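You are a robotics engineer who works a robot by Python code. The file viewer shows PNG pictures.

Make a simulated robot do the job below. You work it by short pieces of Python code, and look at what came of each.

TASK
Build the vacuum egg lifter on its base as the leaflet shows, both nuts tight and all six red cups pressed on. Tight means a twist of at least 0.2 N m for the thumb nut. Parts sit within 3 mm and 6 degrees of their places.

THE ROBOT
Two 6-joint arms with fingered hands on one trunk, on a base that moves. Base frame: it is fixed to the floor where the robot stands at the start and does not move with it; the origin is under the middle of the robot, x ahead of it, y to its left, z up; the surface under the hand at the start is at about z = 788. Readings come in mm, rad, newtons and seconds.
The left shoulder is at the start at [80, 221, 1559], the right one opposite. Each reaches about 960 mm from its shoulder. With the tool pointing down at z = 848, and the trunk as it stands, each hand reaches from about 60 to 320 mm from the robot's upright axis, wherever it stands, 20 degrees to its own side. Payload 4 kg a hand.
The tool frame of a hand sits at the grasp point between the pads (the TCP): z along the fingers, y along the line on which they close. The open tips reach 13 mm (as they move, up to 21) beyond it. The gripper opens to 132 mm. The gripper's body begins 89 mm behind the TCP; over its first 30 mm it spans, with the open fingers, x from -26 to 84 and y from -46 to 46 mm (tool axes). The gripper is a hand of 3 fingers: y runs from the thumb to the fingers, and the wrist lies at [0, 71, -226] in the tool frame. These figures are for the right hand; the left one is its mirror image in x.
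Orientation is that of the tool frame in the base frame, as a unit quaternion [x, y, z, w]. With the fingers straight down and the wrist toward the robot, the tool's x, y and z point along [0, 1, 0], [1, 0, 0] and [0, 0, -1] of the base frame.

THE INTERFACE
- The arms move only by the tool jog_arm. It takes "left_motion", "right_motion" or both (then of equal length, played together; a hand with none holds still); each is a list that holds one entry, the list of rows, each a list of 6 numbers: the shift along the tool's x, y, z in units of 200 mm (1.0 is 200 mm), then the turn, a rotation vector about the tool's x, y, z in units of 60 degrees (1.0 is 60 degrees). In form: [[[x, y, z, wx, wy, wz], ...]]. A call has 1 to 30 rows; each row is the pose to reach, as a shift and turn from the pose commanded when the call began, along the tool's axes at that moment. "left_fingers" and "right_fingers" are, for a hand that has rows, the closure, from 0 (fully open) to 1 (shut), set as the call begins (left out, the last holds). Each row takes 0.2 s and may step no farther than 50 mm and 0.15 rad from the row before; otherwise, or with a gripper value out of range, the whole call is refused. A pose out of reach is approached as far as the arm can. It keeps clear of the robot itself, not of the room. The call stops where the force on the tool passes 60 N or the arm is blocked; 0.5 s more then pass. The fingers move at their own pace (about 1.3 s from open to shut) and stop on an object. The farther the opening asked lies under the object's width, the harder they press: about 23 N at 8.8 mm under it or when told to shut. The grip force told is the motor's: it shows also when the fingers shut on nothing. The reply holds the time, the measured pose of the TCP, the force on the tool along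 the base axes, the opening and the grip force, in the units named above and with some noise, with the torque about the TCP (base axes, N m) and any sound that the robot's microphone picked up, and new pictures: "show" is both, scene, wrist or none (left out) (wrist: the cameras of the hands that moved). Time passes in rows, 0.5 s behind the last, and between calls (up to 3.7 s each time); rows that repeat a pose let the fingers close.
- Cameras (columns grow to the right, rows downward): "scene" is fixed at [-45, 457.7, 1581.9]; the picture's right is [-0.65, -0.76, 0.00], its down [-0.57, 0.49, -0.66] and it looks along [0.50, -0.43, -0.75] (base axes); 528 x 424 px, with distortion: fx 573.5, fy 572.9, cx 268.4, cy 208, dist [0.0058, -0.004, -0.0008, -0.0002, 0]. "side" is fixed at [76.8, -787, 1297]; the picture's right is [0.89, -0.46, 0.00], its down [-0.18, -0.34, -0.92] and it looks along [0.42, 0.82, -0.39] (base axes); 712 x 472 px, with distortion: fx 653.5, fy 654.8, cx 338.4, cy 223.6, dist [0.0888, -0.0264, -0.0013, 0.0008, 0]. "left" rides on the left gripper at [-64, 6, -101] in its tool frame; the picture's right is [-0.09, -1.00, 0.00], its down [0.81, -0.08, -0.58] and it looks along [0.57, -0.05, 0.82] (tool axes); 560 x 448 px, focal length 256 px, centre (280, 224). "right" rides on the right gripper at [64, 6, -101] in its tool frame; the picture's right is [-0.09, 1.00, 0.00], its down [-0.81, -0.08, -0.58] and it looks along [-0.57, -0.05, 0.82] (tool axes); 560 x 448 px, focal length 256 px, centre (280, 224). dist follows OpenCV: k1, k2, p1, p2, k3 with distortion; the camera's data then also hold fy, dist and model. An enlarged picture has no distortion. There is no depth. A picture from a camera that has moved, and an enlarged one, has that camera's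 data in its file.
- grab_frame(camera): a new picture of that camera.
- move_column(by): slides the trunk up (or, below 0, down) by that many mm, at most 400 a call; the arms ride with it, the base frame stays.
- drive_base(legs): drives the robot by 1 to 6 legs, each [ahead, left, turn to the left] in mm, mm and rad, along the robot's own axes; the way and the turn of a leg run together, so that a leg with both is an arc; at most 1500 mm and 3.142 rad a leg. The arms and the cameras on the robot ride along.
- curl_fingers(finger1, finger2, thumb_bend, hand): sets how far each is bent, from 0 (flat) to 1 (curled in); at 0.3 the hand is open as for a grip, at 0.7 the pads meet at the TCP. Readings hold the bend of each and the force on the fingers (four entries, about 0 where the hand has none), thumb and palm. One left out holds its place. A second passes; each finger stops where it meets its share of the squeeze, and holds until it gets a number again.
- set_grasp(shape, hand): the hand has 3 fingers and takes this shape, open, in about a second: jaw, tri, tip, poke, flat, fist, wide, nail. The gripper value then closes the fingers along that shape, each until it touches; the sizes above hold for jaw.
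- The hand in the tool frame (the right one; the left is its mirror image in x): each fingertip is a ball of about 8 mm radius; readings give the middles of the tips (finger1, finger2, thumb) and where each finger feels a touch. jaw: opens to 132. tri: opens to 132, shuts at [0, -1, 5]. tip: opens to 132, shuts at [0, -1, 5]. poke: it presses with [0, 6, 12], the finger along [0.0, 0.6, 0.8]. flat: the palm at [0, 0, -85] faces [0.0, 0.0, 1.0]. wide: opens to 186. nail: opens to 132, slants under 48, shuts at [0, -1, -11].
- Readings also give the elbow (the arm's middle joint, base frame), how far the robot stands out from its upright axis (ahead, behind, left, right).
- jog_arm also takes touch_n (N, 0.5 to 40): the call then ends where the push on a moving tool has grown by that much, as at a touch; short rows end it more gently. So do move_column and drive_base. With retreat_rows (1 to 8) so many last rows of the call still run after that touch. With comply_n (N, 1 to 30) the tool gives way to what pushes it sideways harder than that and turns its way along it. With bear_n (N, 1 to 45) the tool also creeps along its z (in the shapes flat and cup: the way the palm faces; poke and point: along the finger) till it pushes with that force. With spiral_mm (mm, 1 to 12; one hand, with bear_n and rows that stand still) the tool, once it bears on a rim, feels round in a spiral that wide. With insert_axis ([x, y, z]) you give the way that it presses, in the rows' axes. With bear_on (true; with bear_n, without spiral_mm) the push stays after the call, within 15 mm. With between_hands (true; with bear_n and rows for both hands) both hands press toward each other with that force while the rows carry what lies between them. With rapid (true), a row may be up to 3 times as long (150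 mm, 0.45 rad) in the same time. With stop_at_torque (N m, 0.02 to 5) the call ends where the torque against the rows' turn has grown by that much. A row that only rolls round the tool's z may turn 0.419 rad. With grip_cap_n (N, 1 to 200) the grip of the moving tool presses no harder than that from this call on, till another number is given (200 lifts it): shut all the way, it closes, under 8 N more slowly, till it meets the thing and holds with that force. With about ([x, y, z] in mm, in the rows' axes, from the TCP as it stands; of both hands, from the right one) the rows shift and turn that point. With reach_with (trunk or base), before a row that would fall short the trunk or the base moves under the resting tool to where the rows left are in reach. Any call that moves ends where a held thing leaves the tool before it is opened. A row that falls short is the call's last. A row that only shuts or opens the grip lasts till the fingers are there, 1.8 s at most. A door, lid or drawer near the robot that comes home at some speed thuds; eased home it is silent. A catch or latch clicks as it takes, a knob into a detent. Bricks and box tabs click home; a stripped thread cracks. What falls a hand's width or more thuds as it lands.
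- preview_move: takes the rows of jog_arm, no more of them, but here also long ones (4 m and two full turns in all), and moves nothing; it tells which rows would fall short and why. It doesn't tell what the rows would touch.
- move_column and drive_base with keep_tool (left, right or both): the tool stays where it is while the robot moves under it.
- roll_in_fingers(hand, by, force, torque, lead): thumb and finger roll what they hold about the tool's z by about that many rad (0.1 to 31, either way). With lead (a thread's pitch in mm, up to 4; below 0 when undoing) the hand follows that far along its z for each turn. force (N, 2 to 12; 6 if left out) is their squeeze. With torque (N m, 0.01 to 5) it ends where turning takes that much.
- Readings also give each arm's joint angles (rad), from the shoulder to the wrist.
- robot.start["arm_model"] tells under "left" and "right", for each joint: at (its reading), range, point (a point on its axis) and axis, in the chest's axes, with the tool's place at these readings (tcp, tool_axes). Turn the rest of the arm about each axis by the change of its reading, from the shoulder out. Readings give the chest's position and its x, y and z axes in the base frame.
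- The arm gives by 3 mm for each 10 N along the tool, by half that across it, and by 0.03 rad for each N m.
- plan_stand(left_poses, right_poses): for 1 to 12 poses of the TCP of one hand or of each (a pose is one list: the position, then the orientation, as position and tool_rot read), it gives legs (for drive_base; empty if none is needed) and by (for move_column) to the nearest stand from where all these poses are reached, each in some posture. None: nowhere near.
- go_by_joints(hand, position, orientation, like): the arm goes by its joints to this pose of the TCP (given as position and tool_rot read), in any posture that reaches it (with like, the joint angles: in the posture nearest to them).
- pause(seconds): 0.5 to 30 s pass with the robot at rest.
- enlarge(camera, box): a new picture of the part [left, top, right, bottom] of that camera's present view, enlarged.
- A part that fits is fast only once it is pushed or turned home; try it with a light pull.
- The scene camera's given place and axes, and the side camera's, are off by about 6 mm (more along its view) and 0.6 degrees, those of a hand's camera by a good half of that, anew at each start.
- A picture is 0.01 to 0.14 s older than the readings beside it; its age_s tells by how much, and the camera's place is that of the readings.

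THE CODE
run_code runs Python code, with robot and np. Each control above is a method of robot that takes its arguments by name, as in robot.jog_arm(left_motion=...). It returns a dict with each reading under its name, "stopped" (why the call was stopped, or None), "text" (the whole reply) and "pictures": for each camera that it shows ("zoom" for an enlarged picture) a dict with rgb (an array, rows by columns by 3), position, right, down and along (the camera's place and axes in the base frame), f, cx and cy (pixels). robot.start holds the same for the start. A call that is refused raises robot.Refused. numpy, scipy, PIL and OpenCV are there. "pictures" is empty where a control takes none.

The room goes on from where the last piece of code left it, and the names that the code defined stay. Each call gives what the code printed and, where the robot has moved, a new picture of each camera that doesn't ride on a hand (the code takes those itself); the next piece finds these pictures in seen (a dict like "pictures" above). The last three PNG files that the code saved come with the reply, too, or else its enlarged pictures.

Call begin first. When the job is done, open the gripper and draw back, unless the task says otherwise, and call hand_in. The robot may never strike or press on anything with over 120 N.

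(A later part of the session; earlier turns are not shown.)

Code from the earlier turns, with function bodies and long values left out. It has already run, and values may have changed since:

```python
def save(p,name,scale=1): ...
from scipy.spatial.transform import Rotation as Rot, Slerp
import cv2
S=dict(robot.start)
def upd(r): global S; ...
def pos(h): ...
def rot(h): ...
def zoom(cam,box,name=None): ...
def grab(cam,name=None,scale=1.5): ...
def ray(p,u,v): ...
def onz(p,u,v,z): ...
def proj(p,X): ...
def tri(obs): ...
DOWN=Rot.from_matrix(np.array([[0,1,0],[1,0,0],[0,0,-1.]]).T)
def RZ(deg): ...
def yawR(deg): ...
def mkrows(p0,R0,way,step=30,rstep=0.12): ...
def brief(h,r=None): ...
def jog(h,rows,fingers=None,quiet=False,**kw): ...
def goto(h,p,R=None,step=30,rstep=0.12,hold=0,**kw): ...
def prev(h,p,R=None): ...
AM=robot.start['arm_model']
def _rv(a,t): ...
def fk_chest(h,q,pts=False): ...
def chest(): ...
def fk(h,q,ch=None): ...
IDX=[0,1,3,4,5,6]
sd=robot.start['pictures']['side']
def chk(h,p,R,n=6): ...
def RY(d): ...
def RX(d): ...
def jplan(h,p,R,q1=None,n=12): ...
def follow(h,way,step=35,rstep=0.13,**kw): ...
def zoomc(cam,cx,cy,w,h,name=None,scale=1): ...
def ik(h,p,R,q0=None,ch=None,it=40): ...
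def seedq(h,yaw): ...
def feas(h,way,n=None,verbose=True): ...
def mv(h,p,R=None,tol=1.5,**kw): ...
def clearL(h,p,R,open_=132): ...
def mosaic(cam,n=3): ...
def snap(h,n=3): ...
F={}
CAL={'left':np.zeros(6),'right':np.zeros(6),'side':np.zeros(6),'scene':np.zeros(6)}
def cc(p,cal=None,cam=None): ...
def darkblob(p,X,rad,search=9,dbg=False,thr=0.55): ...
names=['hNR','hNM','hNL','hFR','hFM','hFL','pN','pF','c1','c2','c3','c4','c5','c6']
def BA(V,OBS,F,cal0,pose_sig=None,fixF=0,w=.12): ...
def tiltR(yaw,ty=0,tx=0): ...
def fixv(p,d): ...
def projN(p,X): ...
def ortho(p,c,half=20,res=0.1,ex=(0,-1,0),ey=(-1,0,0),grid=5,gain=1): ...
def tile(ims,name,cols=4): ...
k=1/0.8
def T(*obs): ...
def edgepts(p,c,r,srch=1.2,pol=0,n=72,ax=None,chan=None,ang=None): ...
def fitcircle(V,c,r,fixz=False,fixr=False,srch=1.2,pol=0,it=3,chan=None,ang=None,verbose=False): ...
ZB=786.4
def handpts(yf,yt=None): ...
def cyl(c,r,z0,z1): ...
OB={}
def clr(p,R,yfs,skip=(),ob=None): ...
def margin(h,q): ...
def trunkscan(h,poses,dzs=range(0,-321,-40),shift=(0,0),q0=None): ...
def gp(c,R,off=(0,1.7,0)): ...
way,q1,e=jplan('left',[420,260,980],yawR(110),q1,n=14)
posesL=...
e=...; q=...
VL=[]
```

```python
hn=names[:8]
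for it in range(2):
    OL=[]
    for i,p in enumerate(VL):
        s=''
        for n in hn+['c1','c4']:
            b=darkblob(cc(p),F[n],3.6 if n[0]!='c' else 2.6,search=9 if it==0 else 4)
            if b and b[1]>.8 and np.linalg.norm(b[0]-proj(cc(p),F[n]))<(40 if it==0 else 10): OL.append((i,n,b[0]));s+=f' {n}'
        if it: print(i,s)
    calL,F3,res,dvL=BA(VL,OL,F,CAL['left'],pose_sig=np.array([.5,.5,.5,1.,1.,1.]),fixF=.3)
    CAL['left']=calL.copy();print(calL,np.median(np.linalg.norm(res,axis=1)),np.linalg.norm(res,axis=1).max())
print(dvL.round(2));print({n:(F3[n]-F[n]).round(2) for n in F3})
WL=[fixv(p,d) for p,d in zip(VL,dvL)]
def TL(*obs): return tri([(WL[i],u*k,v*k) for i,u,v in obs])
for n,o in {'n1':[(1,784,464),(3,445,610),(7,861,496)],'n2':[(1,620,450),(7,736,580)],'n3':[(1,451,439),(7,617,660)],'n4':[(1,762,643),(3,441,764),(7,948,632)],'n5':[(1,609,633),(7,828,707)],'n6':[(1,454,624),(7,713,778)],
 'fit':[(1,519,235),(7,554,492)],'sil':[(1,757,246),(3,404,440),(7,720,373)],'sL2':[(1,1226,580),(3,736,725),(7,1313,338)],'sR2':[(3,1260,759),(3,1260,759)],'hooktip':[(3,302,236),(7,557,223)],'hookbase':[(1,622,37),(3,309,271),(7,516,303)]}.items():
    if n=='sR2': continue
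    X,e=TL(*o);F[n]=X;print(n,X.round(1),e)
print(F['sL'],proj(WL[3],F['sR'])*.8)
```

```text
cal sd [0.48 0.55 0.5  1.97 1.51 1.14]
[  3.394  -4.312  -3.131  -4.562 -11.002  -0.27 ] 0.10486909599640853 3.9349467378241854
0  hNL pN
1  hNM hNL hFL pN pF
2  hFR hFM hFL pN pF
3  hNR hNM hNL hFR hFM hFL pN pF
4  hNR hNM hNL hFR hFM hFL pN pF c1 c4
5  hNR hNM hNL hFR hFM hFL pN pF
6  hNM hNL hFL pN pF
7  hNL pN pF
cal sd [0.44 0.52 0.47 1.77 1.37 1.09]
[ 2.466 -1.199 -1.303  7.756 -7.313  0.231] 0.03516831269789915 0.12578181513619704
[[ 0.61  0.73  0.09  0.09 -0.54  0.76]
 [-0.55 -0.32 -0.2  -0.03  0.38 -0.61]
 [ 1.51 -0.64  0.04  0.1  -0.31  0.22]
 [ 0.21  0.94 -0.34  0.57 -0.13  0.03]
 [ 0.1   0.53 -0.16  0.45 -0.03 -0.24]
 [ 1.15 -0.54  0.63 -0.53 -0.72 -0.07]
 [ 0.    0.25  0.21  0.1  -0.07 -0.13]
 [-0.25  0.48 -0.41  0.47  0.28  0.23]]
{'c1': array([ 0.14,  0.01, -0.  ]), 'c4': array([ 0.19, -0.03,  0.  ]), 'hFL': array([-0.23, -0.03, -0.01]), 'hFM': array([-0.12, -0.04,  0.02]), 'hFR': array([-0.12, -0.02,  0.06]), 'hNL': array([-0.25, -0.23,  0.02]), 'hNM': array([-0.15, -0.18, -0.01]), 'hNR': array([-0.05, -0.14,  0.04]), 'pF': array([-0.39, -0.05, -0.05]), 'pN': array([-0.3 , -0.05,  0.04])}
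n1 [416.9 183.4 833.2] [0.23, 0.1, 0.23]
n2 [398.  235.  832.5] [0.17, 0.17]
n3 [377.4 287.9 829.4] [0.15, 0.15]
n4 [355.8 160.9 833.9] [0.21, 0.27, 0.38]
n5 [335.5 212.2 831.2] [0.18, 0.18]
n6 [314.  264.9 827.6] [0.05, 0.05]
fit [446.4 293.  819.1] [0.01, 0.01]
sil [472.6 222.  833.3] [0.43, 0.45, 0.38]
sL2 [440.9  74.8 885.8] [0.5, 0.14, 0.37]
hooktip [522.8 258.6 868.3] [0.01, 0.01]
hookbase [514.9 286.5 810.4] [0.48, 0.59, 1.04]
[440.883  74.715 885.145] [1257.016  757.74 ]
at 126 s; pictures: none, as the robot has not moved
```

```python
PL=([400,330,1110],tiltR(110,-25))
print(ik('left',*PL),feas('left',[PL]))
mv('left',*PL)
mv('right',[620,-260,1040],yawR(-110))
r=upd(robot.move_column(by=-90));brief('left');brief('right')
mv('right',[640,-260,990],yawR(-110))
r=upd(robot.move_column(by=-70));brief('left');brief('right');print(S['chest position'])
R=yawR(-104);mv('right',gp([*F['sp2'][:2],850],R),R)
p=snap('right');brief('right');q=cc(p)
print(fitcircle([q],F['sp2'],11,fixz=True,pol=-1),fitcircle([q],F['sp2'],11,fixr=True,pol=-1))
save(p,'a.png',.6)
```

```text
(array([ 0.604, -0.308,  0.   ,  2.28 ,  0.789, -1.705,  1.376]), 0.0006121599124213029) (0.001806243143612047, array([ 0.604, -0.308,  0.   ,  2.28 ,  0.789, -1.705,  1.376]))
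left p [ 400.1  331.8 1110. ] e [-24.7   0.1 110.1] F [-0.6, 0.4, -0.1] T [-0.01, -0.02, 0.01] w 131.7 g 0.0 stop None t 127.5
right p [ 618.7 -259.1 1040.1] e [   0.1   -0.3 -109.8] F [-0.6, 0.3, -1.0] T [-0.04, -0.03, 0.03] w 27.5 g 0.0 stop None t 128.9
left p [ 399.5  331.9 1020.3] e [-24.7   0.1 110.1] F [-0.2, -0.2, 0.0] T [0.0, -0.01, -0.02] w 131.7 g 0.1 stop None t 130.7
right p [ 620.4 -260.8  950.2] e [   0.2   -0.3 -109.8] F [-0.2, -0.7, -0.7] T [0.04, -0.01, 0.01] w 27.5 g 0.1 stop None t 130.7
right p [ 635.  -259.4  990.3] e [   0.2    0.  -110.3] F [-0.1, 0.4, -0.5] T [0.0, -0.03, 0.01] w 27.5 g 0.0 stop None t 132.2
left p [400.5 332.6 950. ] e [-24.8  -0.1 110.2] F [0.7, 0.5, 0.3] T [0.01, -0.01, -0.02] w 131.7 g 0.1 stop None t 133.6
right p [ 636.1 -260.1  920.9] e [   0.2    0.  -110.3] F [0.2, -0.4, 0.0] T [-0.02, 0.01, 0.01] w 27.5 g 0.0 stop None t 133.6
[4.5, -0.1, 1424.0]
right p [ 663.1 -258.   848.4] e [  -0.4    0.1 -104.1] F [-0.6, -0.2, -0.1] T [0.04, 0.01, 0.0] w 27.5 g 0.0 stop None t 134.8
right p [ 663.4 -257.7  848.3] e [  -0.4    0.1 -104.1] F [-0.7, 0.6, 0.4] T [0.0, 0.01, 0.0] w 27.5 g 0.0 stop None t 135.5
(array([ 664.955, -259.139,  800.4  ,   10.978]), 0.03, 72) (array([ 664.848, -259.102,  800.143,   11.   ]), 0.03, 72)
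at 135 s; pictures: scene, side, a.png
```

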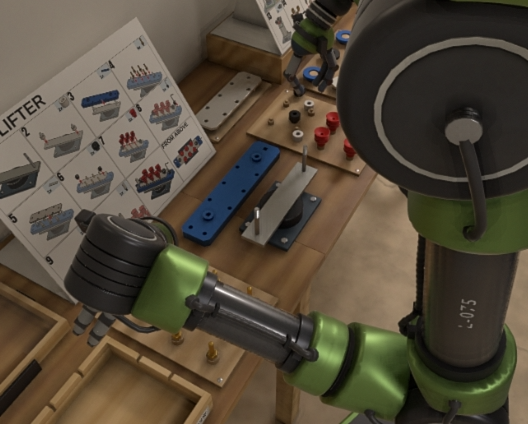

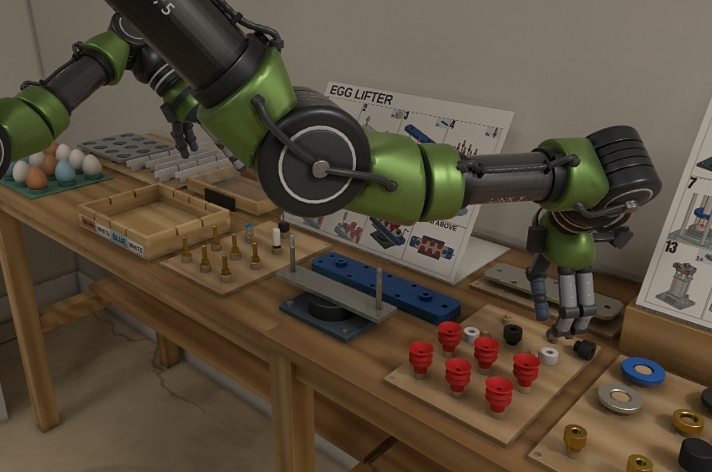

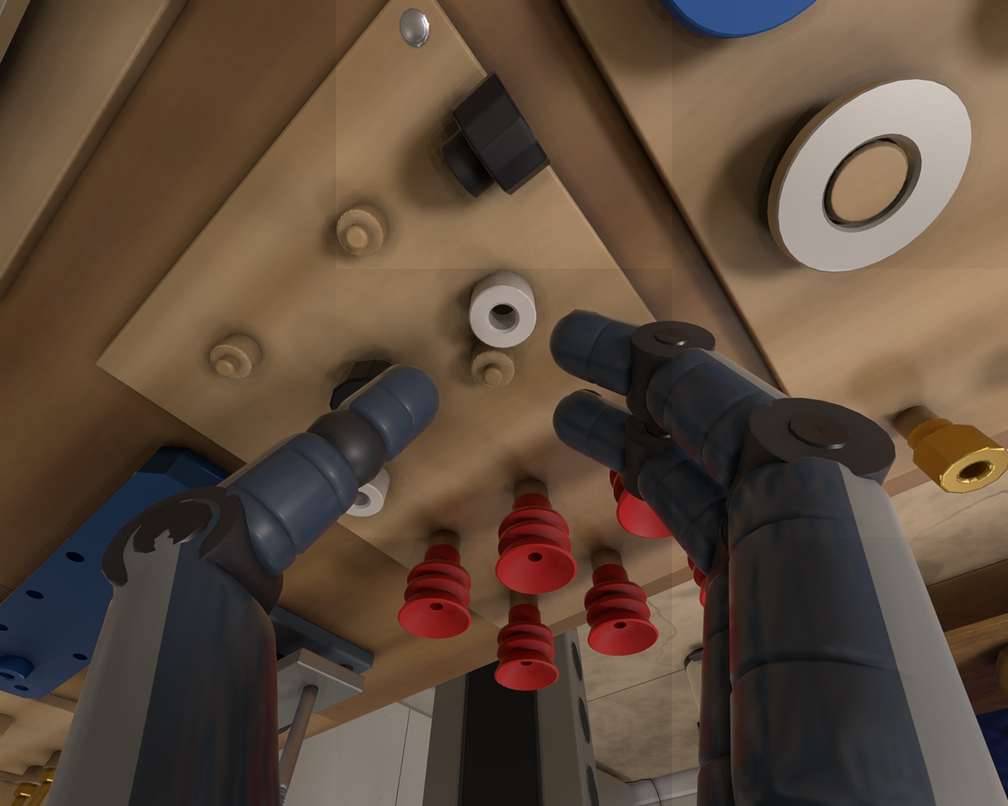

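```python
def settle(h,t=0.6):
    upd(robot.pause(seconds=t));return S
def fine(h,p,R=None,tol=.6,n=3,**kw):
    for i in range(n):
        r=goto(h,p,R,quiet=True,hold=1,**kw)
        if r['stopped'] or np.linalg.norm(pos(h)-p)<tol: break
    brief(h);return r
R=yawR(-104);tp=gp([664.9,-259.3,815],R)
fine('right',tp,R)
r=goto('right',[tp[0],tp[1],796],R,step=2,touch_n=3);print(r['text'])
p=snap('right',2);save(p,'a.png',.8);brief('right')
```

```text
right p [ 664.9 -254.7  814.8] e [   0.    -0.2 -104.1] F [0.1, 0.0, 0.1] T [0.01, -0.02, 0.0] w 27.5 g 0.0 stop None t 137.6
right p [ 665.9 -255.9  802.8] e [   0.1   -0.2 -104.1] F [0.8, 0.0, 0.0] T [-0.01, 0.01, -0.01] w 28.7 g 0.1 stop stopped in row 10 (right hand): the force on the tool changed by as much as was asked; the commanded pose now lies on the row's line, as far along as the tool got t 140.2
clock: 140.2
left_position: [400.6, 332.1, 949.8]
left_tool_rot: [-0.171, 0.962, 0.038, 0.21]
left_wrist_force: [0.3, -0.5, -0.8]
left_torque: [0.01, 0.03, 0.02]
left_width: 131.7
left_gripper_force: 0.0
left_shape: jaw
left_bend: [0.3, 0.3, 0.3]
left_finger forces: [0.0, 0.0, 0.1, 0.1, 0.1, 0.0]
left_fingertips: [[-11.5, 74.4, 5.2], [12.2, 73.8, 5.0], [-0.1, -74.5, 4.2]]
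left_joint angles: [0.618, -0.309, 0.0, 2.285, 0.794, -1.716, 1.374]
left_elbow: [15.4, 175.8, 1055.5]
right_position: [665.9, -255.9, 802.8]
right_tool_rot: [0.992, -0.123, 0.001, 0.002]
right_wrist_force: [0.8, 0.0, 0.0]
right_torque: [-0.01, 0.01, -0.01]
right_width: 28.7
right_gripper_force: 0.1
right_shape: tip
right_bend: [0.61, 0.61, 0.61]
right_finger forces: [0.2, 0.2, 0.0, 0.0, 0.2, 0.1]
right_fingertips: [[11.2, 21.9, 5.0], [-11.4, 21.5, 5.2], [0.4, -24.1, 4.3]]
right_joint angles: [0.182, 0.632, 0.0, 0.714, 0.714, -1.356, 1.471]
right_elbow: [328.5, -269.3, 1143.2]
right joints allow a turn about the tool's z of: [1.222, -0.349]
trunk travel left (down, up): [-677.0, 163.0]
robot x, y, heading: [-0.5, 0.8, -0.001]
stands out: [754.0, 290.0, 432.0, 389.0]
chest position: [4.4, -0.3, 1424.0]
chest axes: [[1.0, 0.0, -0.0022], [0.0, 1.0, 0.0002], [0.0022, -0.0002, 1.0]]
stopped in row 10 (right hand): the force on the tool changed by as much as was asked; the commanded pose now lies on the row's line, as far along as the tool got
right p [ 666.1 -255.5  802.8] e [   0.    -0.2 -104.1] F [0.8, 0.2, 1.1] T [-0.03, 0.01, 0.01] w 28.9 g 0.0 stop None t 140.9
at 141 s; pictures: scene, side, a.png
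```

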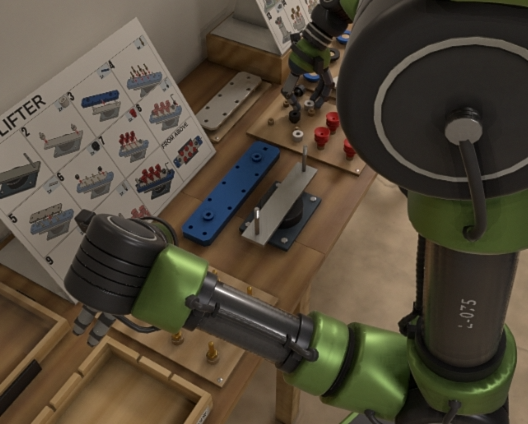

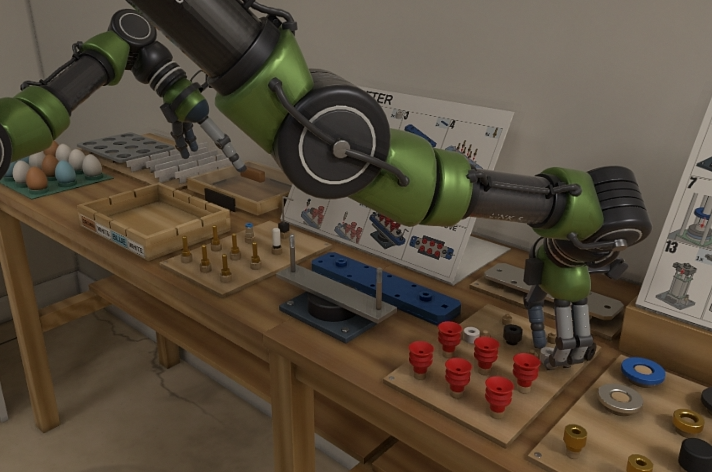

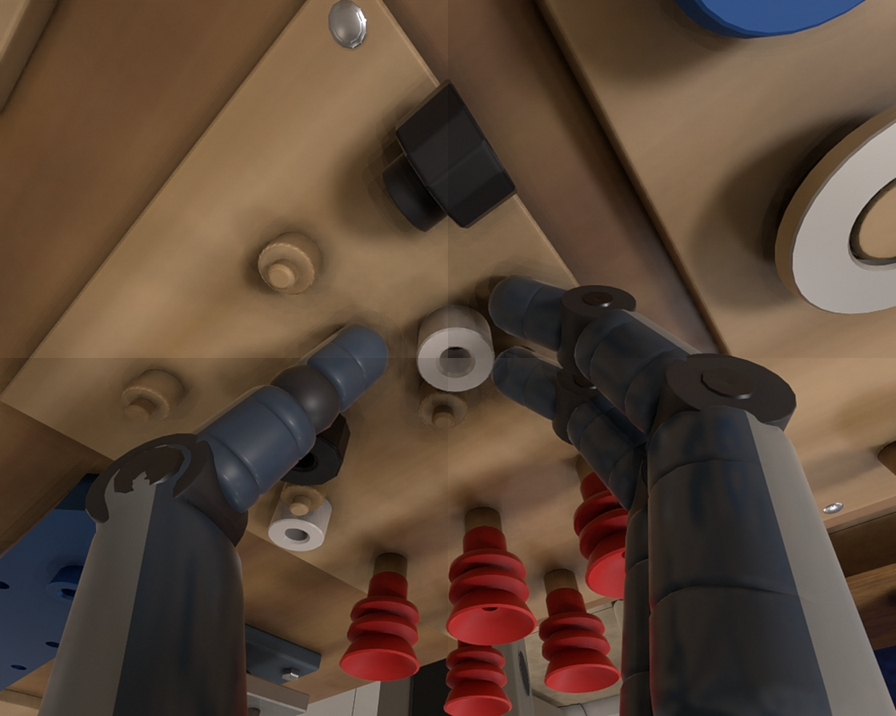

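```python
def zs(h,box,settle_=False):
    if settle_: settle(h)
    p=zoom(h,box);p['cam']=h;p['tp']=pos(h);p['tR']=rot(h);return p
def drawtips(p,h,r=8.3):
    q=cc(p);im=p['rgb'].copy();im=(255*(im/255.)**.6).astype(np.uint8)
    for t in S[h+'_fingertips']:
        X=pos(h)+rot(h).apply(t);d=X-q['position'];d/=np.linalg.norm(d);e1=np.cross(d,[0,0,1.]);e1/=np.linalg.norm(e1);e2=np.cross(d,e1)
        th=np.linspace(0,2*np.pi,60);uv=projN(q,X+r*(np.cos(th)[:,None]*e1+np.sin(th)[:,None]*e2))
        for u in uv: cv2.circle(im,(int(u[0]),int(u[1])),1,(0,255,0),-1)
    return im
p=zs('right',[190,150,380,302]);im=drawtips(p,'right')
u,v=proj(sd,pos('right'));b=zoomc('side',u,v+5,90,60)
tile([cv2.resize(im,None,fx=1.5,fy=1.5,interpolation=cv2.INTER_CUBIC),b['rgb']],'a.png')
q=cc(p);x=fitcircle([q],F['sp2'],11,fixr=True,pol=-1);print(x,rot('right').inv().apply(x[0][:3]-pos('right')))
```

```text
(array([ 664.61 , -259.687,  801.056,   11.   ]), 0.02, 67) [-0.423  4.417  1.762]
at 141 s; pictures: a.png
```

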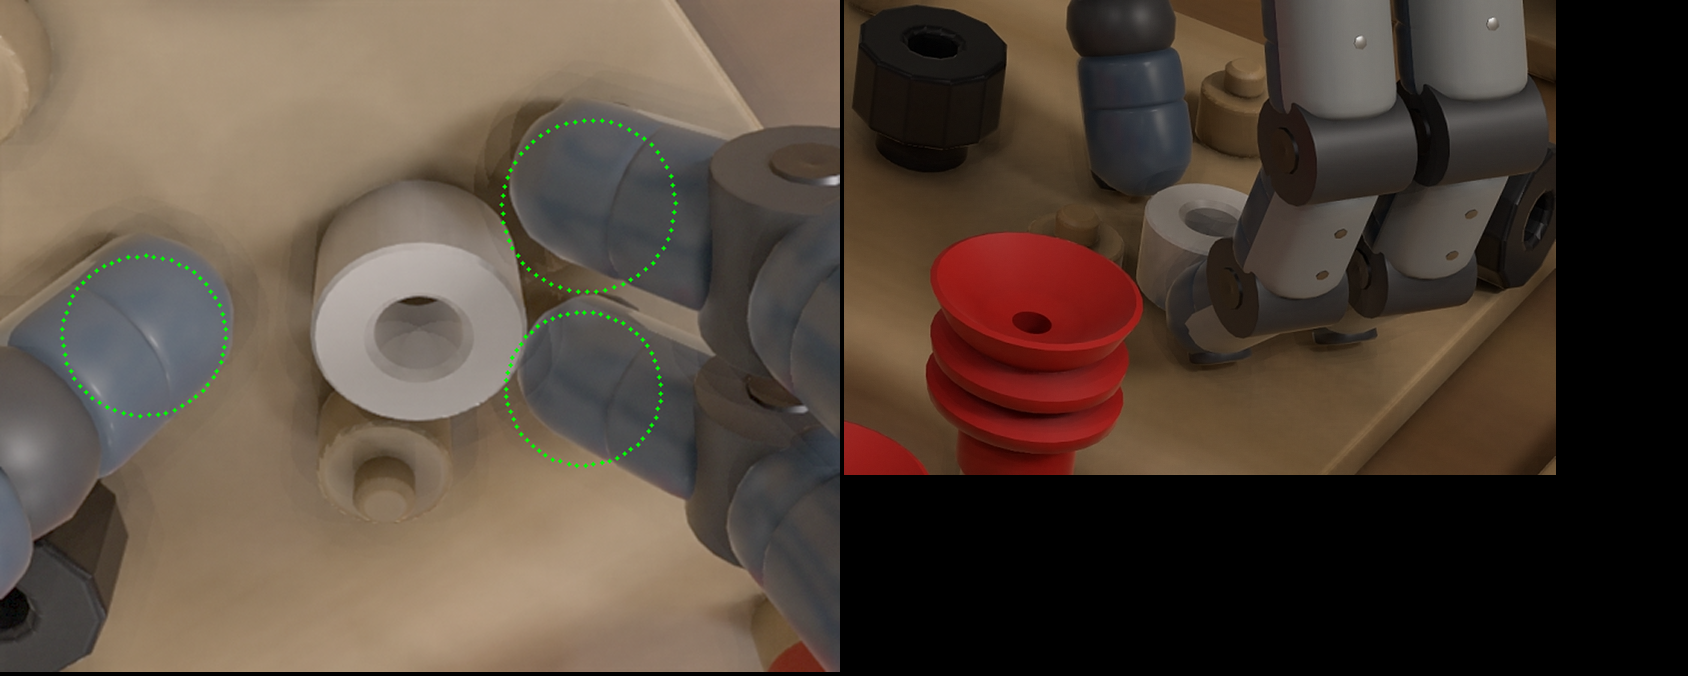

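```python
def rel(h,d,step=30,hold=0,R=None,**kw): return goto(h,pos(h)+np.array(d,float),R,step=step,hold=hold,**kw)
def hand(h): print('  tips',S[h+'_fingertips'],'ff',S[h+'_finger forces'],'touch',S.get(h+'_touch'))
r=jog('right',[[0]*6]*6,fingers=1.0,grip_cap_n=10);hand('right')
r=rel('right',[0,0,30],step=6,hold=2);hand('right')
p=zs('right',[190,130,380,282],True);save(p,'a.png',1.5)
def intool(h,X): return rot(h).inv().apply(np.array(X)[:3]-pos(h))
x=fitcircle([cc(p)],pos('right')+rot('right').apply([0,1.7,2]),11,fixr=True,pol=-1,srch=2.5);print(x,intool('right',x[0]))
```

```text
right p [ 666.1 -255.5  802.7] e [   0.    -0.2 -104.1] F [0.0, 0.8, -0.7] T [0.01, -0.01, 0.0] w 12.8 g 9.8 stop None t 142.5
  tips [[12.4, 11.9, 5.4], [-11.8, 13.6, 5.0], [0.8, -14.5, 3.6]] ff [4.1, 5.6, 0.1, 0.1, 9.3, 0.0] touch [[6.6, 8.4, 4.8], [-7.8, 9.9, 5.1], [0.2, -7.5, 4.0]]
right p [ 666.4 -257.3  830.7] e [  -0.4    0.1 -104. ] F [0.7, 1.6, 0.1] T [0.01, 0.02, 0.04] w 13.0 g 9.3 stop None t 144.0
  tips [[12.4, 11.9, 5.4], [-11.8, 13.6, 5.0], [0.8, -14.5, 3.6]] ff [4.2, 5.6, 0.0, 0.1, 9.3, 0.0] touch [[6.6, 8.2, 5.1], [-7.1, 10.5, 4.7], [-0.4, -8.1, 4.0]]
(array([ 665.486, -258.115,  829.275,   11.   ]), 0.08, 56) [-0.679  1.014  1.33 ]
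at 145 s; pictures: scene, side, a.png
```

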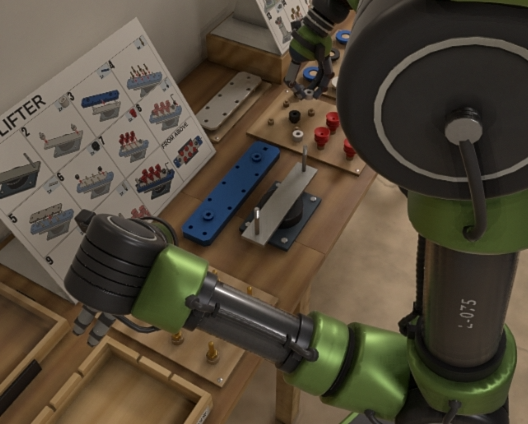

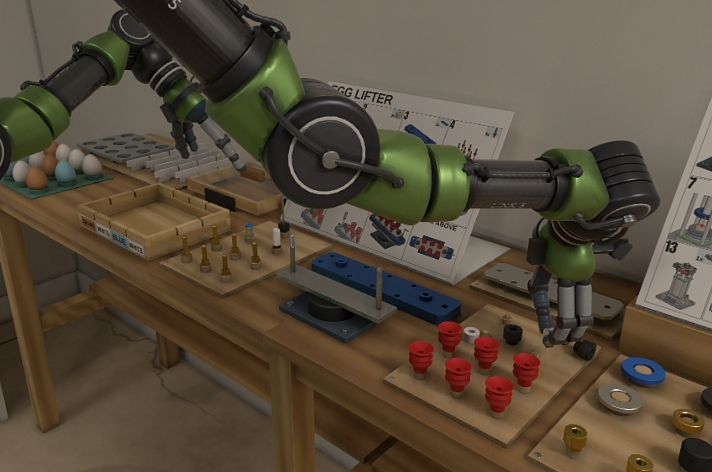

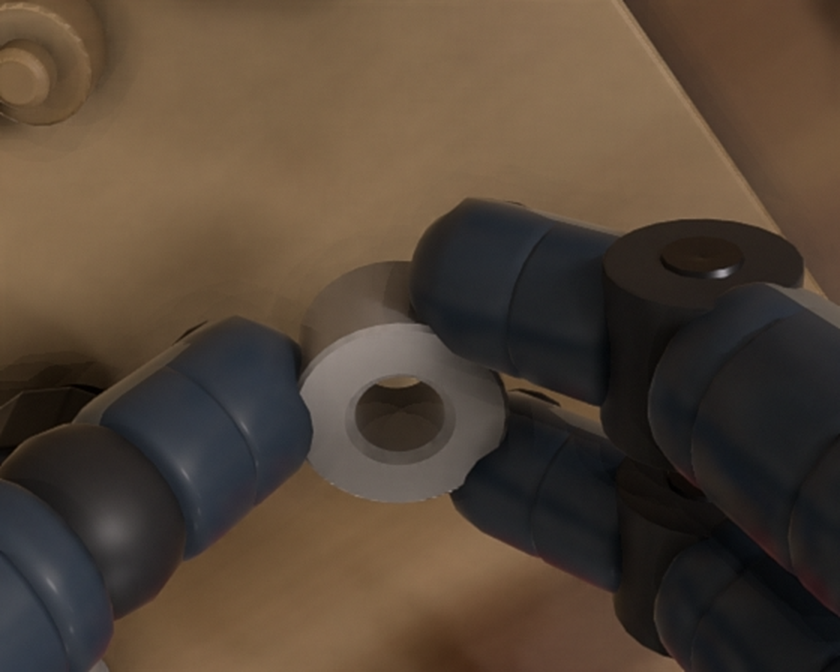

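```python
off=np.array([-0.7,1.0,0]);R=yawR(-104)
mv('right',[655,-250,940],R)
mv('right',gp([*F['sL'][:2],935],R,off),R)
settle('right');p0=pos('right');R0=rot('right');print(p0)
for name,rows in [('zero',[[0]*6]*2)]*3+[('x+1',[[1/200,0,0,0,0,0]]*2)]*3+[('x-1',[[-1/200,0,0,0,0,0]]*2)]*3+[('z+5',[[0,0,-5/200,0,0,0]]*2),('z-5',[[0,0,5/200,0,0,0]]*2)]*2+[('y+.3',[[0,.3/200,0,0,0,0]]*2)]*4:
    jog('right',rows,quiet=True);a=R0.inv().apply(pos('right')-p0);settle('right',.5)
    print(name,a.round(1),R0.inv().apply(pos('right')-p0).round(1),((R0.inv()*rot('right')).as_rotvec()*1000).round(0))
```

```text
right p [ 652.6 -249.8  940.6] e [   0.2    0.  -104. ] F [-0.7, -0.5, -0.5] T [0.01, -0.04, -0.03] w 13.0 g 9.8 stop None t 146.1
right p [441.2  76.4 933.6] e [   0.2   -0.1 -104. ] F [0.6, -0.5, -1.0] T [-0.05, 0.01, -0.02] w 13.0 g 10.3 stop None t 149.9
[441.   74.1 934.4]
zero [0.1 0.1 0.1] [0.1 0.1 0.1] [0. 0. 0.]
zero [0.1 0.1 0. ] [0.1 0.1 0.1] [0. 0. 0.]
zero [0.1 0.1 0.1] [0.1 0.1 0. ] [0. 0. 0.]
x+1 [ 2.2 -1.3 -0.1] [ 2.4 -1.1 -0.1] [0. 0. 0.]
x+1 [ 2.7 -1.  -0.5] [ 2.9 -0.4 -0.3] [0. 0. 0.]
x+1 [ 4.8 -2.3 -0.5] [ 4.7 -2.2 -0.9] [0. 0. 0.]
x-1 [ 4.2 -2.  -1. ] [ 4. -2. -1.] [0. 0. 0.]
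x-1 [ 2.4 -0.6  0.1] [ 2.2 -0.6  0.2] [0. 0. 0.]
x-1 [ 2.1 -0.5  0.3] [ 2.2 -0.6  0.2] [0. 0. 0.]
z+5 [ 1.7 -2.  -5.7] [ 1.6 -1.9 -5.8] [0. 0. 0.]
z-5 [ 0.3 -1.1  0.3] [ 0.6 -1.3  0.3] [0. 0. 0.]
z+5 [ 0.5 -2.3 -4.4] [ 0.5 -2.3 -4.6] [0. 0. 0.]
z-5 [ 0.8 -0.4  0. ] [ 0.9 -0.4  0.2] [0. 0. 0.]
y+.3 [ 0.8 -0.7  0.4] [ 0.6 -0.8  0.5] [0. 0. 0.]
y+.3 [ 0.9 -0.6  0.2] [ 1.1 -0.7  0.1] [0. 0. 0.]
y+.3 [1.6 0.7 0.5] [1.9 0.9 0.5] [0. 0. 0.]
y+.3 [2.2 0.3 0.2] [2.3 0.2 0. ] [0. 0. 0.]
at 169 s; pictures: scene, side
```

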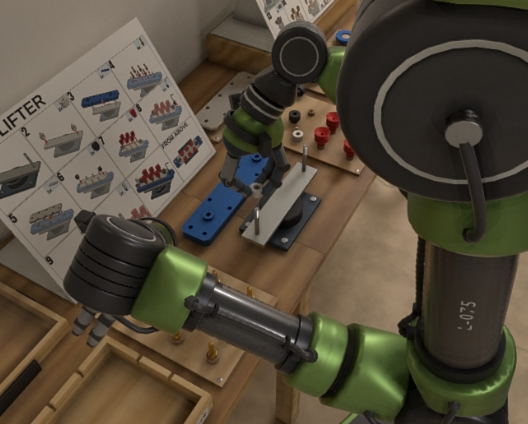

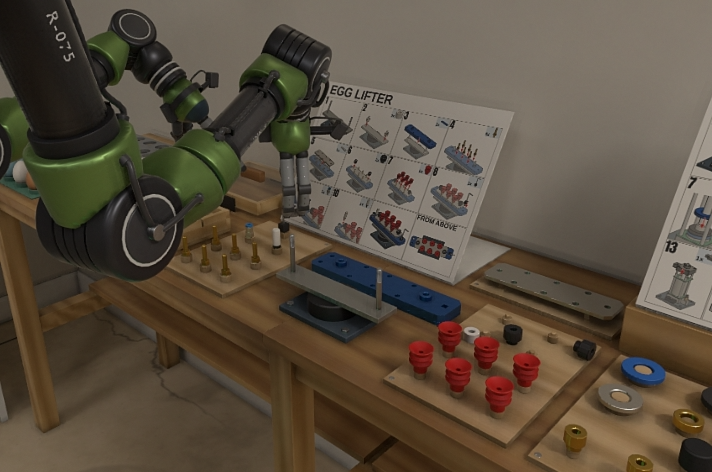

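```python
p=grab('right');p['cam']='right';q=cc(p);u,v=proj(q,F['sL']);print(u,v);box=[u-60,v-50,u+60,v+46]
ref=zs('right',box);save(ref,'a.png',1.5)
def track(a,b,uv,w=28,s=60):
    u,v=int(uv[0]),int(uv[1]);A=cv2.cvtColor(a['rgb'],cv2.COLOR_RGB2GRAY);B=cv2.cvtColor(b['rgb'],cv2.COLOR_RGB2GRAY)
    t=A[v-w:v+w,u-w:u+w];m=cv2.matchTemplate(B,t,cv2.TM_CCOEFF_NORMED);j,i=np.unravel_index(m.argmax(),m.shape)
    dx=(m[j,i+1]-m[j,i-1])/(2*(2*m[j,i]-m[j,i+1]-m[j,i-1]));dy=(m[j+1,i]-m[j-1,i])/(2*(2*m[j,i]-m[j+1,i]-m[j-1,i]))
    return np.array([i+dx+w-u,j+dy+w-v])+uv
qr=cc(ref);uv0=proj(qr,F['sL']);X0=onz(qr,*uv0,885.3);p0=pos('right');R0=rot('right');cum=np.zeros(3)
for d in [(1,0,0),(1,0,0),(-1,0,0),(-1,0,0),(0,.3,0),(0,.3,0),(0,-1.6,0),(0,0,-5),(0,0,5),(0,1,0)]:
    jog('right',[[*(np.array(d)/200),0,0,0]]*2,quiet=True);cum+=d
    b=zs('right',box,True);uv=track(ref,b,uv0);X=onz(qr,*uv,885.3-(-cum[2]))
    print('cmd',cum,'read',R0.inv().apply(pos('right')-p0).round(1),'cam',(-R0.inv().apply(X-X0))[:2].round(2))
```

```text
277.3317929147727 183.74170684526746
cmd [1. 0. 0.] read [-0.6  0.3 -1.7] cam [0.13 0.02]
cmd [2. 0. 0.] read [ 1.7  0.3 -0.3] cam [1.67 0.6 ]
cmd [1. 0. 0.] read [ 1.2 -0.8 -1.7] cam [0.96 0.13]
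cmd [0. 0. 0.] read [ 1.1 -1.3 -1. ] cam [0.29 0.65]
cmd [0.  0.3 0. ] read [ 1.2 -1.3 -1. ] cam [0.32 0.68]
cmd [0.  0.6 0. ] read [ 1.2 -1.3 -1. ] cam [0.31 0.68]
cmd [ 0. -1.  0.] read [-0.5 -2.3 -2.3] cam [-0.51 -1.6 ]
cmd [ 0. -1. -5.] read [ 0.1 -1.2 -5.4] cam [-0.38 -0.36]
cmd [ 0. -1.  0.] read [-0.4 -1.6 -1.5] cam [-0.54 -0.95]
cmd [0. 0. 0.] read [-0.5 -0.2 -1.4] cam [0.14 0.44]
at 180 s; pictures: scene, side, a.png
```

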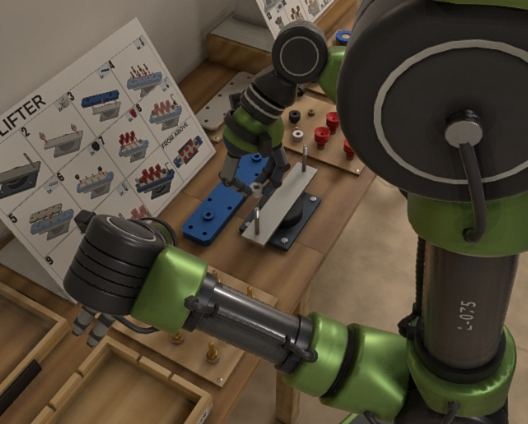

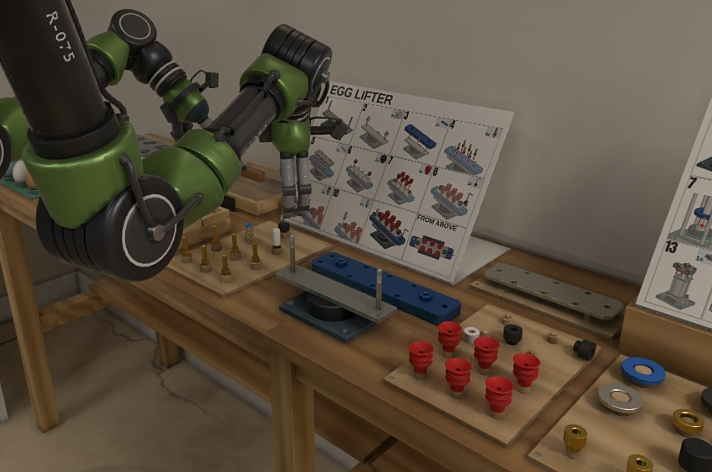

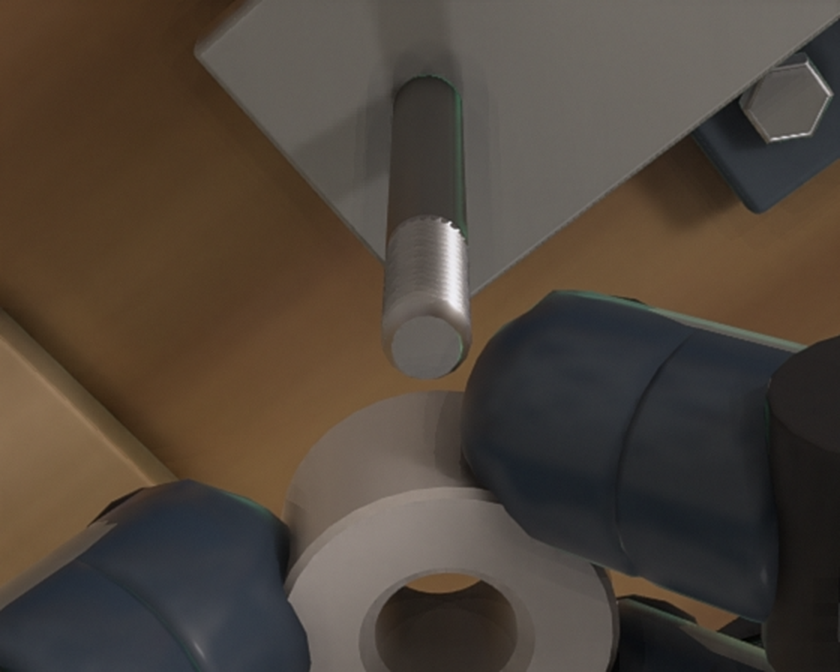

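```python
CMD={}
def resync(h,var=.5): CMD[h]=dict(p=pos(h),R=rot(h),v=var,vr=1.,last=pos(h),lastR=rot(h))
def fuse(h):
    c=CMD[h];e=pos(h)-c['p']
    if np.linalg.norm(e)>4.5: print('  resync',h,e.round(1));c['p']=pos(h);c['v']=.5
    elif np.linalg.norm(pos(h)-c['last'])>.6:
        k=c['v']/(c['v']+.5);c['p']=c['p']+k*e;c['v']=c['v']*(1-k)+.01
    c['last']=pos(h)
    er=(rot(h)*c['R'].inv()).as_rotvec()
    if np.linalg.norm(er)>.03: print('  resync rot',h,er);c['R']=rot(h);c['vr']=1.
    elif (rot(h)*c['lastR'].inv()).magnitude()>.02:
        k=c['vr']/(c['vr']+1);c['R']=Rot.from_rotvec(k*er)*c['R'];c['vr']=c['vr']*(1-k)+.02
    c['lastR']=rot(h)
def cp(h): return CMD[h]['p'].copy()
def cR(h): return CMD[h]['R']
def go(h,p,R=None,step=30,rstep=.12,hold=2,free=True,check=True,quiet=False,**kw):
    c=CMD[h];p=np.array(p,float);R=c['R'] if R is None else R
    if check and (np.linalg.norm(p-c['p'])>20 or (R*c['R'].inv()).magnitude()>.1):
        w,q=feas(h,[(p,R)])
        if w>1.5: raise Exception('path not feasible')
    while True:
        rows=mkrows(c['p'],c['R'],[(p,R)],step,rstep);last=len(rows)+hold<=30
        rows=rows+[rows[-1]]*hold if last else rows[:min(26,len(rows)-1)]
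        r=jog(h,rows,quiet=True,**kw);row=np.array(rows[-1]);d=c['R'].apply(row[:3]*200);dr=row[3:]*np.pi/3
        if r['stopped']:
            n=np.linalg.norm(d);s=np.clip((pos(h)-c['p'])@d/n**2,0,1) if n>1 else 0
            c['p']=c['p']+s*d;c['R']=c['R']*Rot.from_rotvec(dr*s) if n>1 else rot(h);c['v']+=.15
            if np.linalg.norm(pos(h)-c['p'])>4.5: resync(h)
            break
        c['p']=c['p']+d;c['R']=c['R']*Rot.from_rotvec(dr);c['v']+=(np.linalg.norm(d)*.003)**2*c['vr']
        if 'bear_n' in kw or 'comply_n' in kw: resync(h);break
        if last:
            if free: fuse(h)
            break
    if not quiet: brief(h);print('   cmd',c['p'].round(1))
    return r
def up(h,dz,**kw): return go(h,cp(h)+[0,0,dz],**kw)
def grip(h,c,n=5,**kw):
    r=jog(h,[[0]*6]*n,fingers=c,**kw);hand(h);return r
def column(by):
    r=upd(robot.move_column(by=by));settle('left')
    for h in CMD:
        CMD[h]['p']=CMD[h]['p']+[0,0,by];CMD[h]['v']+=.3;fuse(h);brief(h)
    print(S['chest position'],r['stopped'])
resync('right');resync('left')
b=zs('right',box);q=cc(b)
xs=fitcircle([q],F['sL'],2.9,fixz=True,srch=1.0,pol=0);print('stud',xs,intool('right',xs[0]))
b2=zs('right',[190,130,380,282]);x=fitcircle([cc(b2)],pos('right')+rot('right').apply([-.7,1,1.4]),11,fixr=True,pol=-1,srch=1.5);off=intool('right',x[0]);print('spacer',off)
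tgt=np.r_[xs[0][:2],912]-rot('right').apply([off[0],off[1],0]);print(tgt)
go('right',tgt)
r=go('right',[*tgt[:2],885],step=2,touch_n=4,hold=0);hand('right')
u,v=proj(sd,F['sL']);zoomc('side',u,v,90,60,'a.png',1.3);save(zs('right',[190,130,380,282]),'b.png')
```

```text
stud (array([440.884,  74.684, 885.145,   2.989]), 0.13, 56) [-2.335 -0.663 50.645]
spacer [-1.128 -0.271  2.198]
[441.912  74.148 912.005]
right p [441.   75.1 912.6] e [   0.2   -0.1 -104. ] F [-0.1, 0.5, -0.6] T [-0.02, 0.0, -0.01] w 13.2 g 10.5 stop None t 181.1
   cmd [441.5  74.6 912.3]
right p [441.4  74.4 883.9] e [   0.1   -0.1 -104. ] F [-2.1, 1.6, 1.0] T [-0.02, 0.01, -0.01] w 13.5 g 10.4 stop None t 184.3
   cmd [441.7  74.2 884.6]
  tips [[11.9, 11.7, 5.5], [-12.0, 13.9, 4.5], [-0.3, -14.7, 2.7]] ff [3.7, 6.9, 0.0, 0.0, 9.3, 0.0] touch [[6.9, 8.3, 4.5], [-8.6, 9.0, 3.5], [-0.4, -7.9, 4.2]]
at 184 s; pictures: scene, side, a.png, b.png
```

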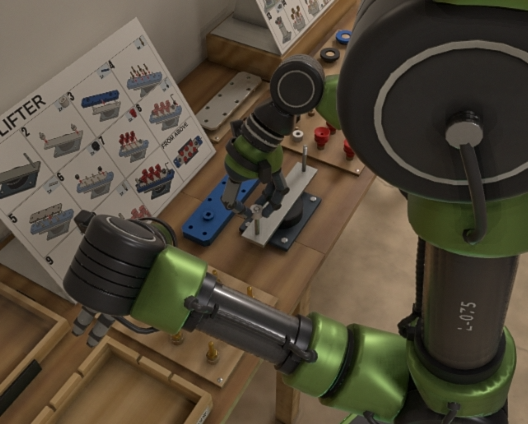

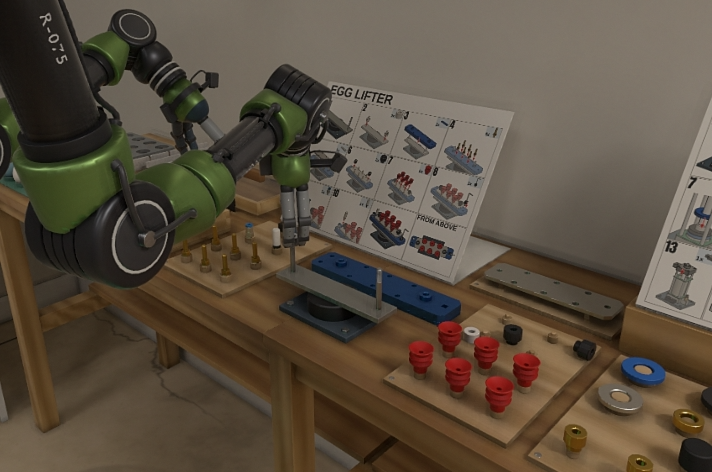

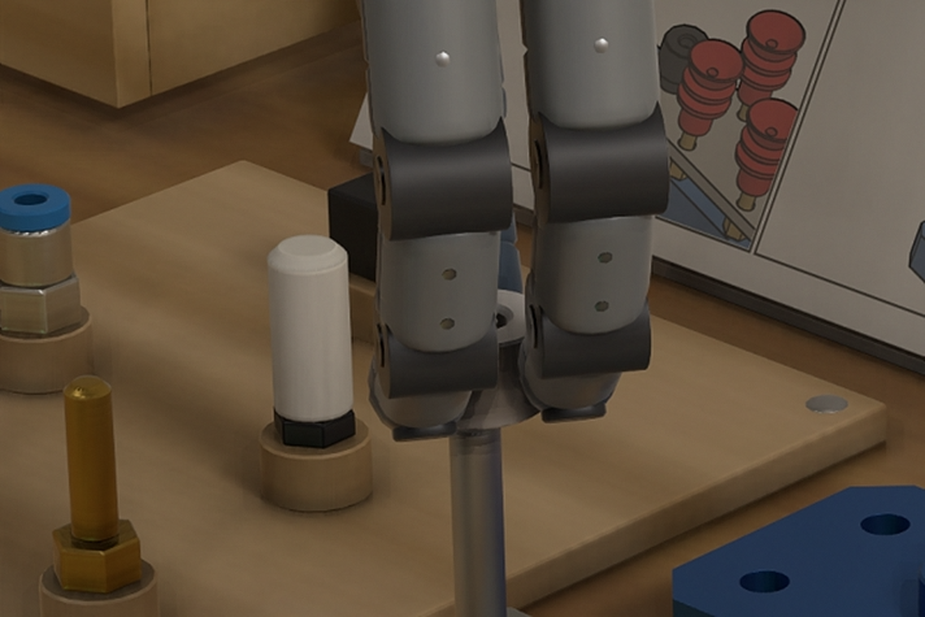

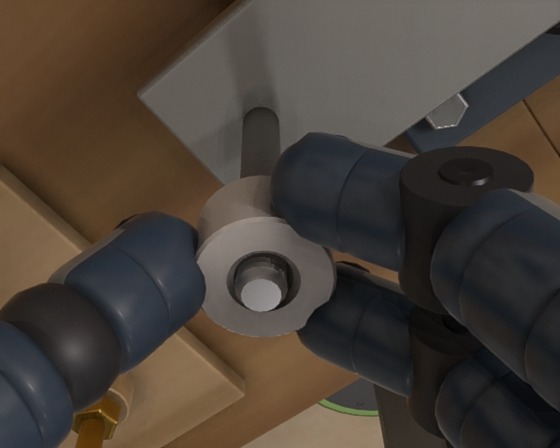

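```python
r=go('right',[441.0,74.8,845],step=4,touch_n=6,hold=0)
r=go('right',[441.0,74.8,830],step=1.5,touch_n=3,hold=0);hand('right')
u,v=proj(sd,[441,75,830]);a=zoomc('side',u,v,90,60);b=zs('right',[190,130,380,282]);tile([a['rgb'],b['rgb']],'a.png')
```

```text
right p [441.2  74.9 845. ] e [   0.2   -0.1 -104. ] F [0.5, -0.6, -0.2] T [-0.04, -0.01, 0.02] w 13.7 g 10.0 stop None t 186.9
   cmd [441.1  74.8 845. ]
right p [440.6  74.6 837.5] e [   0.2   -0.1 -104. ] F [0.8, 2.0, 0.0] T [-0.01, 0.04, 0.01] w 13.9 g 10.3 stop stopped in row 9 (right hand): the force on the tool changed by as much as was asked; the commanded pose now lies on the row's line, as far along as the tool got t 189.1
   cmd [441.   74.8 837.5]
  tips [[11.9, 11.7, 5.5], [-12.5, 14.0, 3.8], [-0.2, -14.7, 3.1]] ff [5.0, 6.2, 0.1, 0.1, 9.8, 0.0] touch [[6.9, 9.0, 4.5], [-8.0, 9.0, 3.4], [0.3, -7.8, 2.8]]
at 189 s; pictures: scene, side, a.png
```

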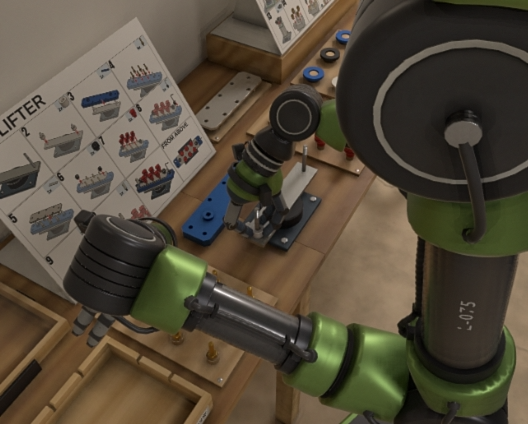

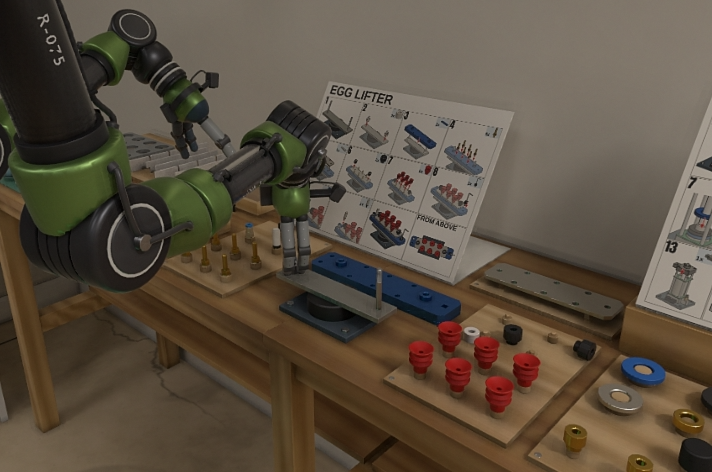

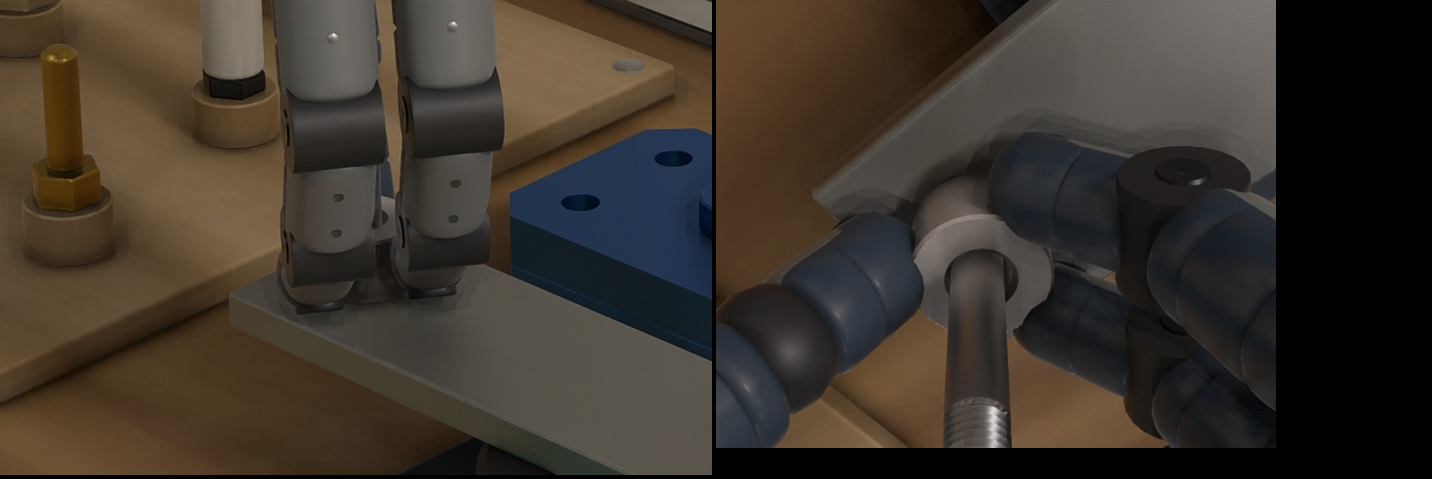

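```python
grip('right',0.81,n=4)
go('right',[441,74.8,925],step=15)
del OB['sp2']
print([(y,clr(gp([*F['sp1'][:2],803],yawR(y),(0,1.5,0)),yawR(y),[20.5],skip=['sp1']),clr(gp([*F['sp1'][:2],803],yawR(y),(0,0,0)),yawR(y),[14],skip=['sp1'])) for y in range(-124,-108,2)])
R=yawR(-116)
go('right',gp([*F['sp1'][:2],925],R,(0,1.5,0)),R);go('right',gp([*F['sp1'][:2],850],R,(0,1.5,0)),R)
b=zs('right',[170,100,400,284],True);x=fitcircle([cc(b)],F['sp1'],11,fixz=True,pol=-1);print(x);save(b,'a.png');hand('right')
```

```text
right p [440.3  74.6 836.2] e [   0.2   -0.1 -104. ] F [-0.3, -0.4, 1.3] T [0.05, -0.03, -0.01] w 25.4 g 0.0 stop None t 191.4
  tips [[11.7, 18.4, 4.4], [-12.0, 20.0, 3.9], [-0.5, -20.7, 3.4]] ff [0.3, 0.0, 0.0, 0.0, 0.5, 0.1] touch [[9.1, 17.3, 13.6], None, [1.6, -20.5, 14.4]]
right p [440.3  74.1 924.9] e [   0.2   -0.1 -104. ] F [1.8, -0.6, 0.9] T [0.0, -0.01, -0.03] w 25.0 g 0.0 stop None t 193.2
   cmd [440.7  74.5 925. ]
[(-124, (-3.0, 'c1'), (-1.8, 'c1')), (-122, (-1.9, 'c1'), (-0.9, 'c1')), (-120, (-0.6, 'c1'), (-1.4, 'peg1')), (-118, (0.6, 'c1'), (-1.9, 'peg1')), (-116, (1.8, 'peg1'), (-2.5, 'peg1')), (-114, (1.2, 'peg1'), (-3.0, 'peg1')), (-112, (0.6, 'peg1'), (-3.5, 'peg1')), (-110, (0.0, 'peg1'), (-4.0, 'peg1'))]
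  resync right [-0.2  1.7 -4.2]
right p [ 606.1 -169.1  920.8] e [  -0.2    0.1 -116. ] F [0.2, 0.1, -0.4] T [-0.03, 0.02, -0.02] w 25.0 g 0.0 stop None t 196.0
   cmd [ 606.1 -169.1  920.8]
right p [ 606.2 -173.4  851.2] e [  -0.2    0.1 -116.1] F [0.3, -0.4, -0.4] T [0.0, -0.04, 0.01] w 25.0 g 0.1 stop None t 197.1
   cmd [ 606.2 -172.1  850.6]
(array([ 604.624, -171.946,  800.3  ,   11.07 ]), 0.05, 72)
  tips [[11.9, 20.4, 4.3], [-12.0, 21.1, 4.8], [0.1, -22.0, 3.9]] ff [0.0, 0.1, 0.1, 0.0, 0.1, 0.0] touch [[9.1, 17.3, 13.6], None, [1.6, -20.5, 14.4]]
at 198 s; pictures: scene, side, a.png
```

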